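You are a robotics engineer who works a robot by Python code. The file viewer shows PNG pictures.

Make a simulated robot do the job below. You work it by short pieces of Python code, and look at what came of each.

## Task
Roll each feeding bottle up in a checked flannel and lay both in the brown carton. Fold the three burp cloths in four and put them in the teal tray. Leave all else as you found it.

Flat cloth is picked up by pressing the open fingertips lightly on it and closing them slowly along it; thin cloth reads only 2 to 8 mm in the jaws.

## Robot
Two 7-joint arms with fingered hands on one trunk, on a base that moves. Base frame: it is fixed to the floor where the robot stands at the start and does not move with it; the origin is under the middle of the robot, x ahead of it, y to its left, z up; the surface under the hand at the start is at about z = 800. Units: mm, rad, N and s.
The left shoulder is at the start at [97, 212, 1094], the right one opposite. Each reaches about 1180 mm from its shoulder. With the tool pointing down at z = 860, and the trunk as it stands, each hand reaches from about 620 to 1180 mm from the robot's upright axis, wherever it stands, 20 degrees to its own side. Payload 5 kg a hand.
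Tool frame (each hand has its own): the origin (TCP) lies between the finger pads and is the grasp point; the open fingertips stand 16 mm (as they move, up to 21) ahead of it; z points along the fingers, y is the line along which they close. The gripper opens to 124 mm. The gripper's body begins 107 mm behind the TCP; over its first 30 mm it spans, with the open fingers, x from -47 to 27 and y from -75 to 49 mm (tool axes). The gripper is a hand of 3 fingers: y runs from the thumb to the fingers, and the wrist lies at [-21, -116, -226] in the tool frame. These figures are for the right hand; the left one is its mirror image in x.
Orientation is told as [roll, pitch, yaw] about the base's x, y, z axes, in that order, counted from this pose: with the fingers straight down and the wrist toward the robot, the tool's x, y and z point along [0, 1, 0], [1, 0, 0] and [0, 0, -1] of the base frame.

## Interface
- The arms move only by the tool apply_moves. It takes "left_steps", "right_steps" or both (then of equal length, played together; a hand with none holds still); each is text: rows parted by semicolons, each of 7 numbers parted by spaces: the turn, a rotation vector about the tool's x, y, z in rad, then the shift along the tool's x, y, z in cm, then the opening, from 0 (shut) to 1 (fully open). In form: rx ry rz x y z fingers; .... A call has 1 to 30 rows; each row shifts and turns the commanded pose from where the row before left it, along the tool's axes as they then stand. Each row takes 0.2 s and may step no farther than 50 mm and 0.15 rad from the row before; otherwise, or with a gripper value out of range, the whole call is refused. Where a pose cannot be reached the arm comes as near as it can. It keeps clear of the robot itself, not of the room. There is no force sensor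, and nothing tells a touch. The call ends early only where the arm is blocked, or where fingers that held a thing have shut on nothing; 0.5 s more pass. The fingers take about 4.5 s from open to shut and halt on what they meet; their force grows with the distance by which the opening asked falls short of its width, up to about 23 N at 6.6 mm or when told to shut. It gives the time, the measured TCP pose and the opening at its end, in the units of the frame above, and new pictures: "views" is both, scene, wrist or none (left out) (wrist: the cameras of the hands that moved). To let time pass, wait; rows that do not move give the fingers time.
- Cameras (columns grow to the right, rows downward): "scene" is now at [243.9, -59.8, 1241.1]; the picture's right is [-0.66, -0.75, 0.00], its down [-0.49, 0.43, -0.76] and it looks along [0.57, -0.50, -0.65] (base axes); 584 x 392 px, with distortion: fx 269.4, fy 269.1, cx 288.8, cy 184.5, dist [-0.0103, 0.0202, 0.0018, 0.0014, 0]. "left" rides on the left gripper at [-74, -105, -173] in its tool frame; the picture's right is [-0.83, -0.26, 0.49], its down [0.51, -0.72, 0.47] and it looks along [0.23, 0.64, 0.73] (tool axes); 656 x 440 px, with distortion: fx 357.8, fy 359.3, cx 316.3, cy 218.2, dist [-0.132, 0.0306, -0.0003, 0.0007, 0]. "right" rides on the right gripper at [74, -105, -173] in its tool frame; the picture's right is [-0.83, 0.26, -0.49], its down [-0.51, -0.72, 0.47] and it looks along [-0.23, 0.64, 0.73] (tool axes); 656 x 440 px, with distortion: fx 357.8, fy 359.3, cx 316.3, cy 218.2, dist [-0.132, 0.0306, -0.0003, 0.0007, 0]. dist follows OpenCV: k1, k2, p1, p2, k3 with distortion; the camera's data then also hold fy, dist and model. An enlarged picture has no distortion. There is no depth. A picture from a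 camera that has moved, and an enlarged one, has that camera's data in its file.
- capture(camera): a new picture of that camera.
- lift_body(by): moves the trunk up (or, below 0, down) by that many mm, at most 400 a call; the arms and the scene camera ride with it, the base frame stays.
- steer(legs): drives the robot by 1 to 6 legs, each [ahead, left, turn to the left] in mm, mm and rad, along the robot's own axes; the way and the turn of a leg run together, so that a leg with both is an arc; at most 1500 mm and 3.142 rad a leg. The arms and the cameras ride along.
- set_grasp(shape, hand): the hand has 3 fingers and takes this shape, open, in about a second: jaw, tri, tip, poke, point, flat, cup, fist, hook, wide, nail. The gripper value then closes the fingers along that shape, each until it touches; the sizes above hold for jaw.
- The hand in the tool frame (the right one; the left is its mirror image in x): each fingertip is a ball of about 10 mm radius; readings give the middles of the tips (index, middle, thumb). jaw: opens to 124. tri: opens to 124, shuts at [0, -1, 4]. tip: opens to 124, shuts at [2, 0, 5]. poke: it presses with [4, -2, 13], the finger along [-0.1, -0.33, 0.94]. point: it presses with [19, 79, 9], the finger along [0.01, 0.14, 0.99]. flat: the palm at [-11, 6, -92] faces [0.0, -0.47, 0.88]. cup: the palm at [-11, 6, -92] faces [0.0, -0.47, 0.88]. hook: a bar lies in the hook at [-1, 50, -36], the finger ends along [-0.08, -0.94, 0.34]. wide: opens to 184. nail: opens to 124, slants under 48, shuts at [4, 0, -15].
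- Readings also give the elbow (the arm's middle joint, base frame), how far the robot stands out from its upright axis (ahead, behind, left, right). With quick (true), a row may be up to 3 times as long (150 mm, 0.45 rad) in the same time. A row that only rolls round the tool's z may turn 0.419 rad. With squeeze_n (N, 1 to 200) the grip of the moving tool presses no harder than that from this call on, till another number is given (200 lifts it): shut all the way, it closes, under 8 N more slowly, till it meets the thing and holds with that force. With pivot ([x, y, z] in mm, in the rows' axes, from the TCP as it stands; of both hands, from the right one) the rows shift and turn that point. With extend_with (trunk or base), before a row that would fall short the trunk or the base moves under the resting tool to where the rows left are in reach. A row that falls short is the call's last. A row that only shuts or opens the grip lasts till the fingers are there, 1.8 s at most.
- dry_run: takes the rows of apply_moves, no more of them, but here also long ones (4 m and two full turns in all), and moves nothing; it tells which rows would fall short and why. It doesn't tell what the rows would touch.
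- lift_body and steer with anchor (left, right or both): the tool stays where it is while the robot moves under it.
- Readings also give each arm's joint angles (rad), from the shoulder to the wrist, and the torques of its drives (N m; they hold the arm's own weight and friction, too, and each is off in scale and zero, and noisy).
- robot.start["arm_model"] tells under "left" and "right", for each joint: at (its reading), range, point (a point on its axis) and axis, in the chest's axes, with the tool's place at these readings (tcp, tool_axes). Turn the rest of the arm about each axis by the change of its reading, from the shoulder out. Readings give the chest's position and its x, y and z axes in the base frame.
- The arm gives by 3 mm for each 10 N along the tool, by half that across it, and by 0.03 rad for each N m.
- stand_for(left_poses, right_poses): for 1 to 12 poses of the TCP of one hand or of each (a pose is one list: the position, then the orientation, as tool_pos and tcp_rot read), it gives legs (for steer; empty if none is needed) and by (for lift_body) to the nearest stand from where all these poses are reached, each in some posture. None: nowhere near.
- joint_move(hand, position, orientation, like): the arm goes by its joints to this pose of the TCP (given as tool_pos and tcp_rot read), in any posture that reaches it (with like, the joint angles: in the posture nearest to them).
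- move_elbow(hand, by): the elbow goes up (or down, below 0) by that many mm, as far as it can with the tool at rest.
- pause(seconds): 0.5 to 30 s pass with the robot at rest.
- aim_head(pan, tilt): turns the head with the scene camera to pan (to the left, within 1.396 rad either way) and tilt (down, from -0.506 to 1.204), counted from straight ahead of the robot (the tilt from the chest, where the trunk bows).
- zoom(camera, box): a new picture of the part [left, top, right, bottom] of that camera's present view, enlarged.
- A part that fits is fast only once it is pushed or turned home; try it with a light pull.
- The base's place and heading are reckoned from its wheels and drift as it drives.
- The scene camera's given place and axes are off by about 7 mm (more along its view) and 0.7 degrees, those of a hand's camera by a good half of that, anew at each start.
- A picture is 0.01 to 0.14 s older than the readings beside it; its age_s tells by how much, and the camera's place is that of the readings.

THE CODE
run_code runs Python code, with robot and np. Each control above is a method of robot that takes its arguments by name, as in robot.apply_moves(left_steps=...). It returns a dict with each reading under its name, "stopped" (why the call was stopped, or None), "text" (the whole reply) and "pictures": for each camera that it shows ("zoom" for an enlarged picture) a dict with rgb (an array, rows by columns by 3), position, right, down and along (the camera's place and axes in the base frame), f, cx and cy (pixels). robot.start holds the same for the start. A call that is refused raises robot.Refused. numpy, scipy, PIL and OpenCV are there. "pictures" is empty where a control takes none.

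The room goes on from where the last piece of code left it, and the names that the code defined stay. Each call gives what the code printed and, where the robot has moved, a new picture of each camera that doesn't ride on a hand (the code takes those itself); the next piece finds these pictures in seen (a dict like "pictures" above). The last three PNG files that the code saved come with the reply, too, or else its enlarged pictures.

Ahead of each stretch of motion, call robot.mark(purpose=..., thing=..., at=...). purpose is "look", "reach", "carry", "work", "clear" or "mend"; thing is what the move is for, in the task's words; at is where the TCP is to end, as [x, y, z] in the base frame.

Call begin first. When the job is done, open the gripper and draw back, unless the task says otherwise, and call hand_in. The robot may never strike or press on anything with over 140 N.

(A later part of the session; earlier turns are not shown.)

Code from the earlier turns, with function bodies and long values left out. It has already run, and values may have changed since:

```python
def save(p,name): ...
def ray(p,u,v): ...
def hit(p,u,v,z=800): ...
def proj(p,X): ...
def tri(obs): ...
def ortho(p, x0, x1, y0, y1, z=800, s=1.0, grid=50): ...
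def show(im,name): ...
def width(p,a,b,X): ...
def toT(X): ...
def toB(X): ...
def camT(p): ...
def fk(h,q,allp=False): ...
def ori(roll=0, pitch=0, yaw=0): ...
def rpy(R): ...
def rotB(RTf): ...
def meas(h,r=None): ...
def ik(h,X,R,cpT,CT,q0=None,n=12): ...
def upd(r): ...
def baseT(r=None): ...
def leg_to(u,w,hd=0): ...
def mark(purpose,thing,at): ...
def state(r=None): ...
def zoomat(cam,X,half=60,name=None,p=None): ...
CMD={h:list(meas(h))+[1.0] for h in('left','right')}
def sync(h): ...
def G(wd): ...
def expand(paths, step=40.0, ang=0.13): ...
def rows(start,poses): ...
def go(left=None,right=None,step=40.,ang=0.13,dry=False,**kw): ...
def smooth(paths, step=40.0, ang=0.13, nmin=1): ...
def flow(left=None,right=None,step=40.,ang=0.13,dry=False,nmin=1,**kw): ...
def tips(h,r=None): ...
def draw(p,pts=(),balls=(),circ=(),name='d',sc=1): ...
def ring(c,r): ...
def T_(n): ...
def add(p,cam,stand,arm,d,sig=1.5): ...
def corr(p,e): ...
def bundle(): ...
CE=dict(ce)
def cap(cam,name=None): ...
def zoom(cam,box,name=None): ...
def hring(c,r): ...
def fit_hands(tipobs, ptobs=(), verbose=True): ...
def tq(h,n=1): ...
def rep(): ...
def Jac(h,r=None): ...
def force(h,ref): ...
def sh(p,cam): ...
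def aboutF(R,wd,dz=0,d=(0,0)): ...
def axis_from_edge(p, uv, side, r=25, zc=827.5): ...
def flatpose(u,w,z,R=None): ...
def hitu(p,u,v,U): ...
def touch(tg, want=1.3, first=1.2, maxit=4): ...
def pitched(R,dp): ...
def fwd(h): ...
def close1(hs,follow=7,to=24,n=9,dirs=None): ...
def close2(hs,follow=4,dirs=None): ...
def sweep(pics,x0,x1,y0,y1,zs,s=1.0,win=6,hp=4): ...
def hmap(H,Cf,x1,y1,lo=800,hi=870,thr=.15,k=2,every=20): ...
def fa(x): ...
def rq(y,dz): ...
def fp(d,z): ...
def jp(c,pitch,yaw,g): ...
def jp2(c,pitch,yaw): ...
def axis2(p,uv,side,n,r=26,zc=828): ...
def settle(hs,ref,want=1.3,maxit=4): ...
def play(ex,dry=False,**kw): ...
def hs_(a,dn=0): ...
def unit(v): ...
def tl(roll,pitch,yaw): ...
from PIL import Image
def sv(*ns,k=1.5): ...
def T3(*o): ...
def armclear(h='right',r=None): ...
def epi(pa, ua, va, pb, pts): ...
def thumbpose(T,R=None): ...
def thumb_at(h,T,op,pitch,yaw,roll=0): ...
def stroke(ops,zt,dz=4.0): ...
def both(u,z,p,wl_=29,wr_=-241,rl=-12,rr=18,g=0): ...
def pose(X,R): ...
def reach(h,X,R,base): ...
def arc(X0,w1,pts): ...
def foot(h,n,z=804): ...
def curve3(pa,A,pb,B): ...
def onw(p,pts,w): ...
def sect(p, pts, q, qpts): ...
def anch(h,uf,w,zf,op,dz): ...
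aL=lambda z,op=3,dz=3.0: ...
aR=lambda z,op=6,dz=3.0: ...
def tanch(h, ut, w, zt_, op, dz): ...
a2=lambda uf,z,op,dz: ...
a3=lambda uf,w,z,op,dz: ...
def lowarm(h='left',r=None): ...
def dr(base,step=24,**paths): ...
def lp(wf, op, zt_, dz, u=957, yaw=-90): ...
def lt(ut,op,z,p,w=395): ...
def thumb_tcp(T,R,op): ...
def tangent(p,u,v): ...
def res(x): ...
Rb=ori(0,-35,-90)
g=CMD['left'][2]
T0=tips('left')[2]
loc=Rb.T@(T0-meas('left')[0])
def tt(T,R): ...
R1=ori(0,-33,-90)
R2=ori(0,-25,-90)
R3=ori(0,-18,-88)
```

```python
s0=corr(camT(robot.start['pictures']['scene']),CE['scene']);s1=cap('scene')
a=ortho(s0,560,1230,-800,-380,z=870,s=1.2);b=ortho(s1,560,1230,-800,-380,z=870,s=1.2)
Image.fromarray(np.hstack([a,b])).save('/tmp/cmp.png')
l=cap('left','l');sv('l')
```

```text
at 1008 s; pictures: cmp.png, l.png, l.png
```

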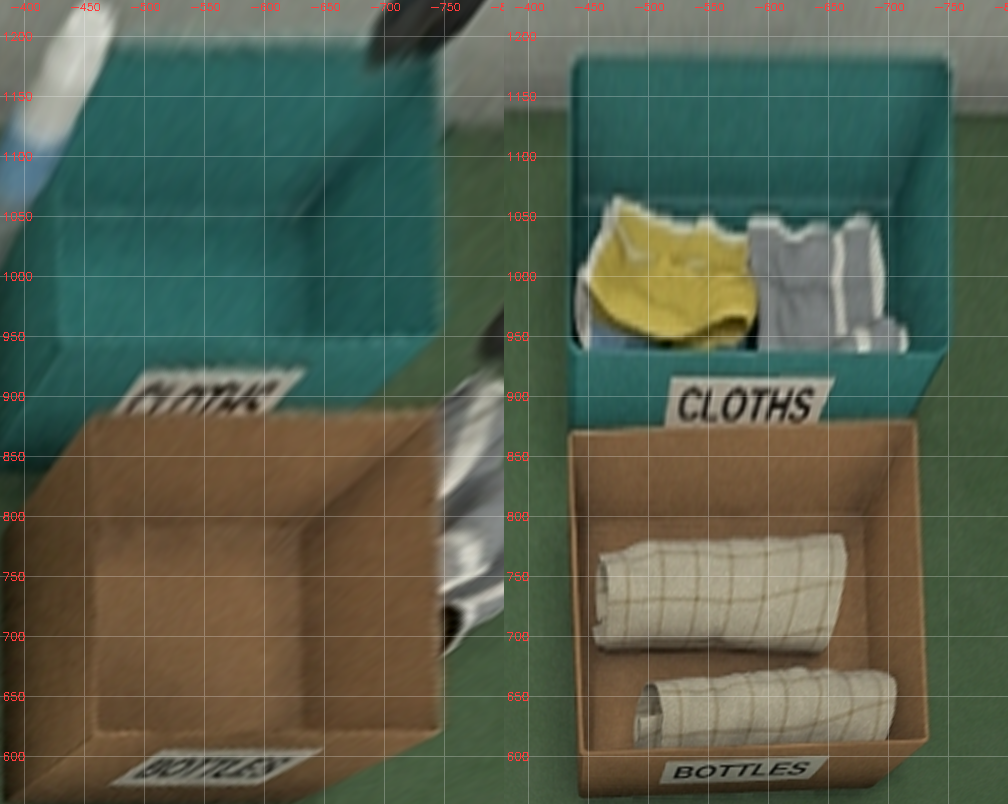

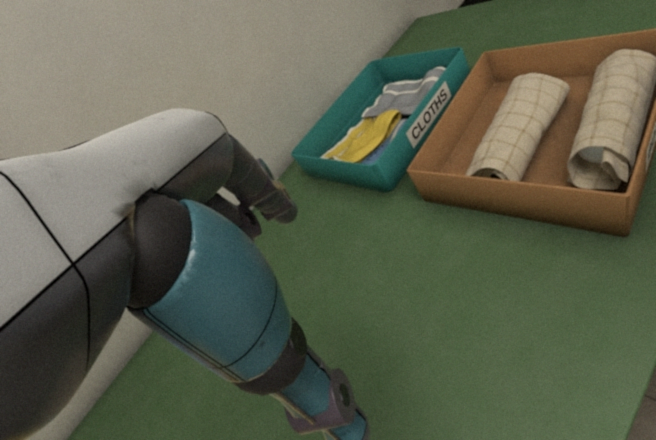

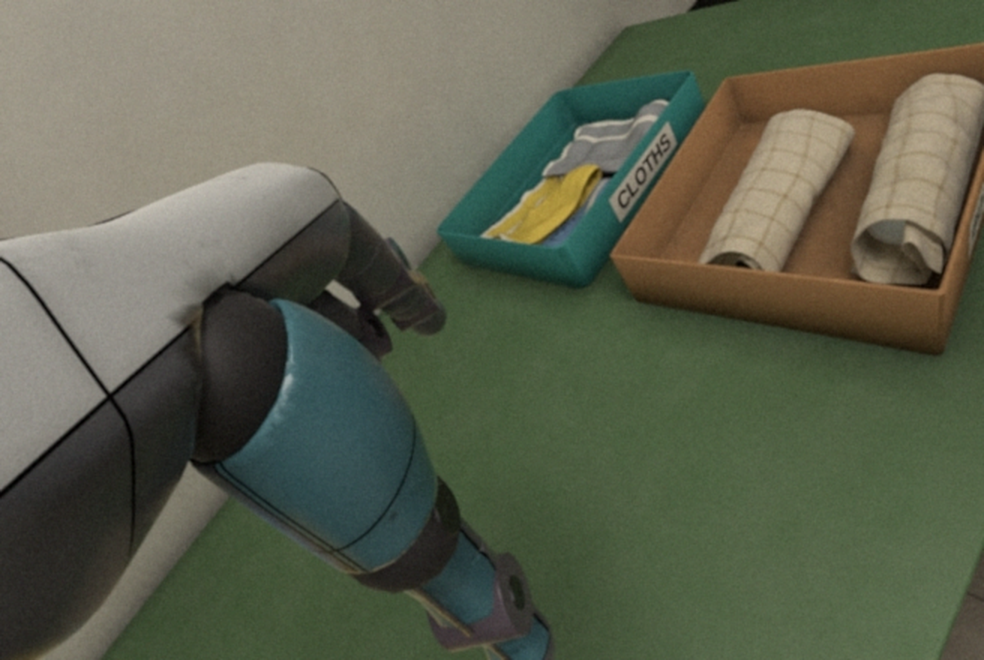

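Request:
hand_in()

```text
Handed in.
```

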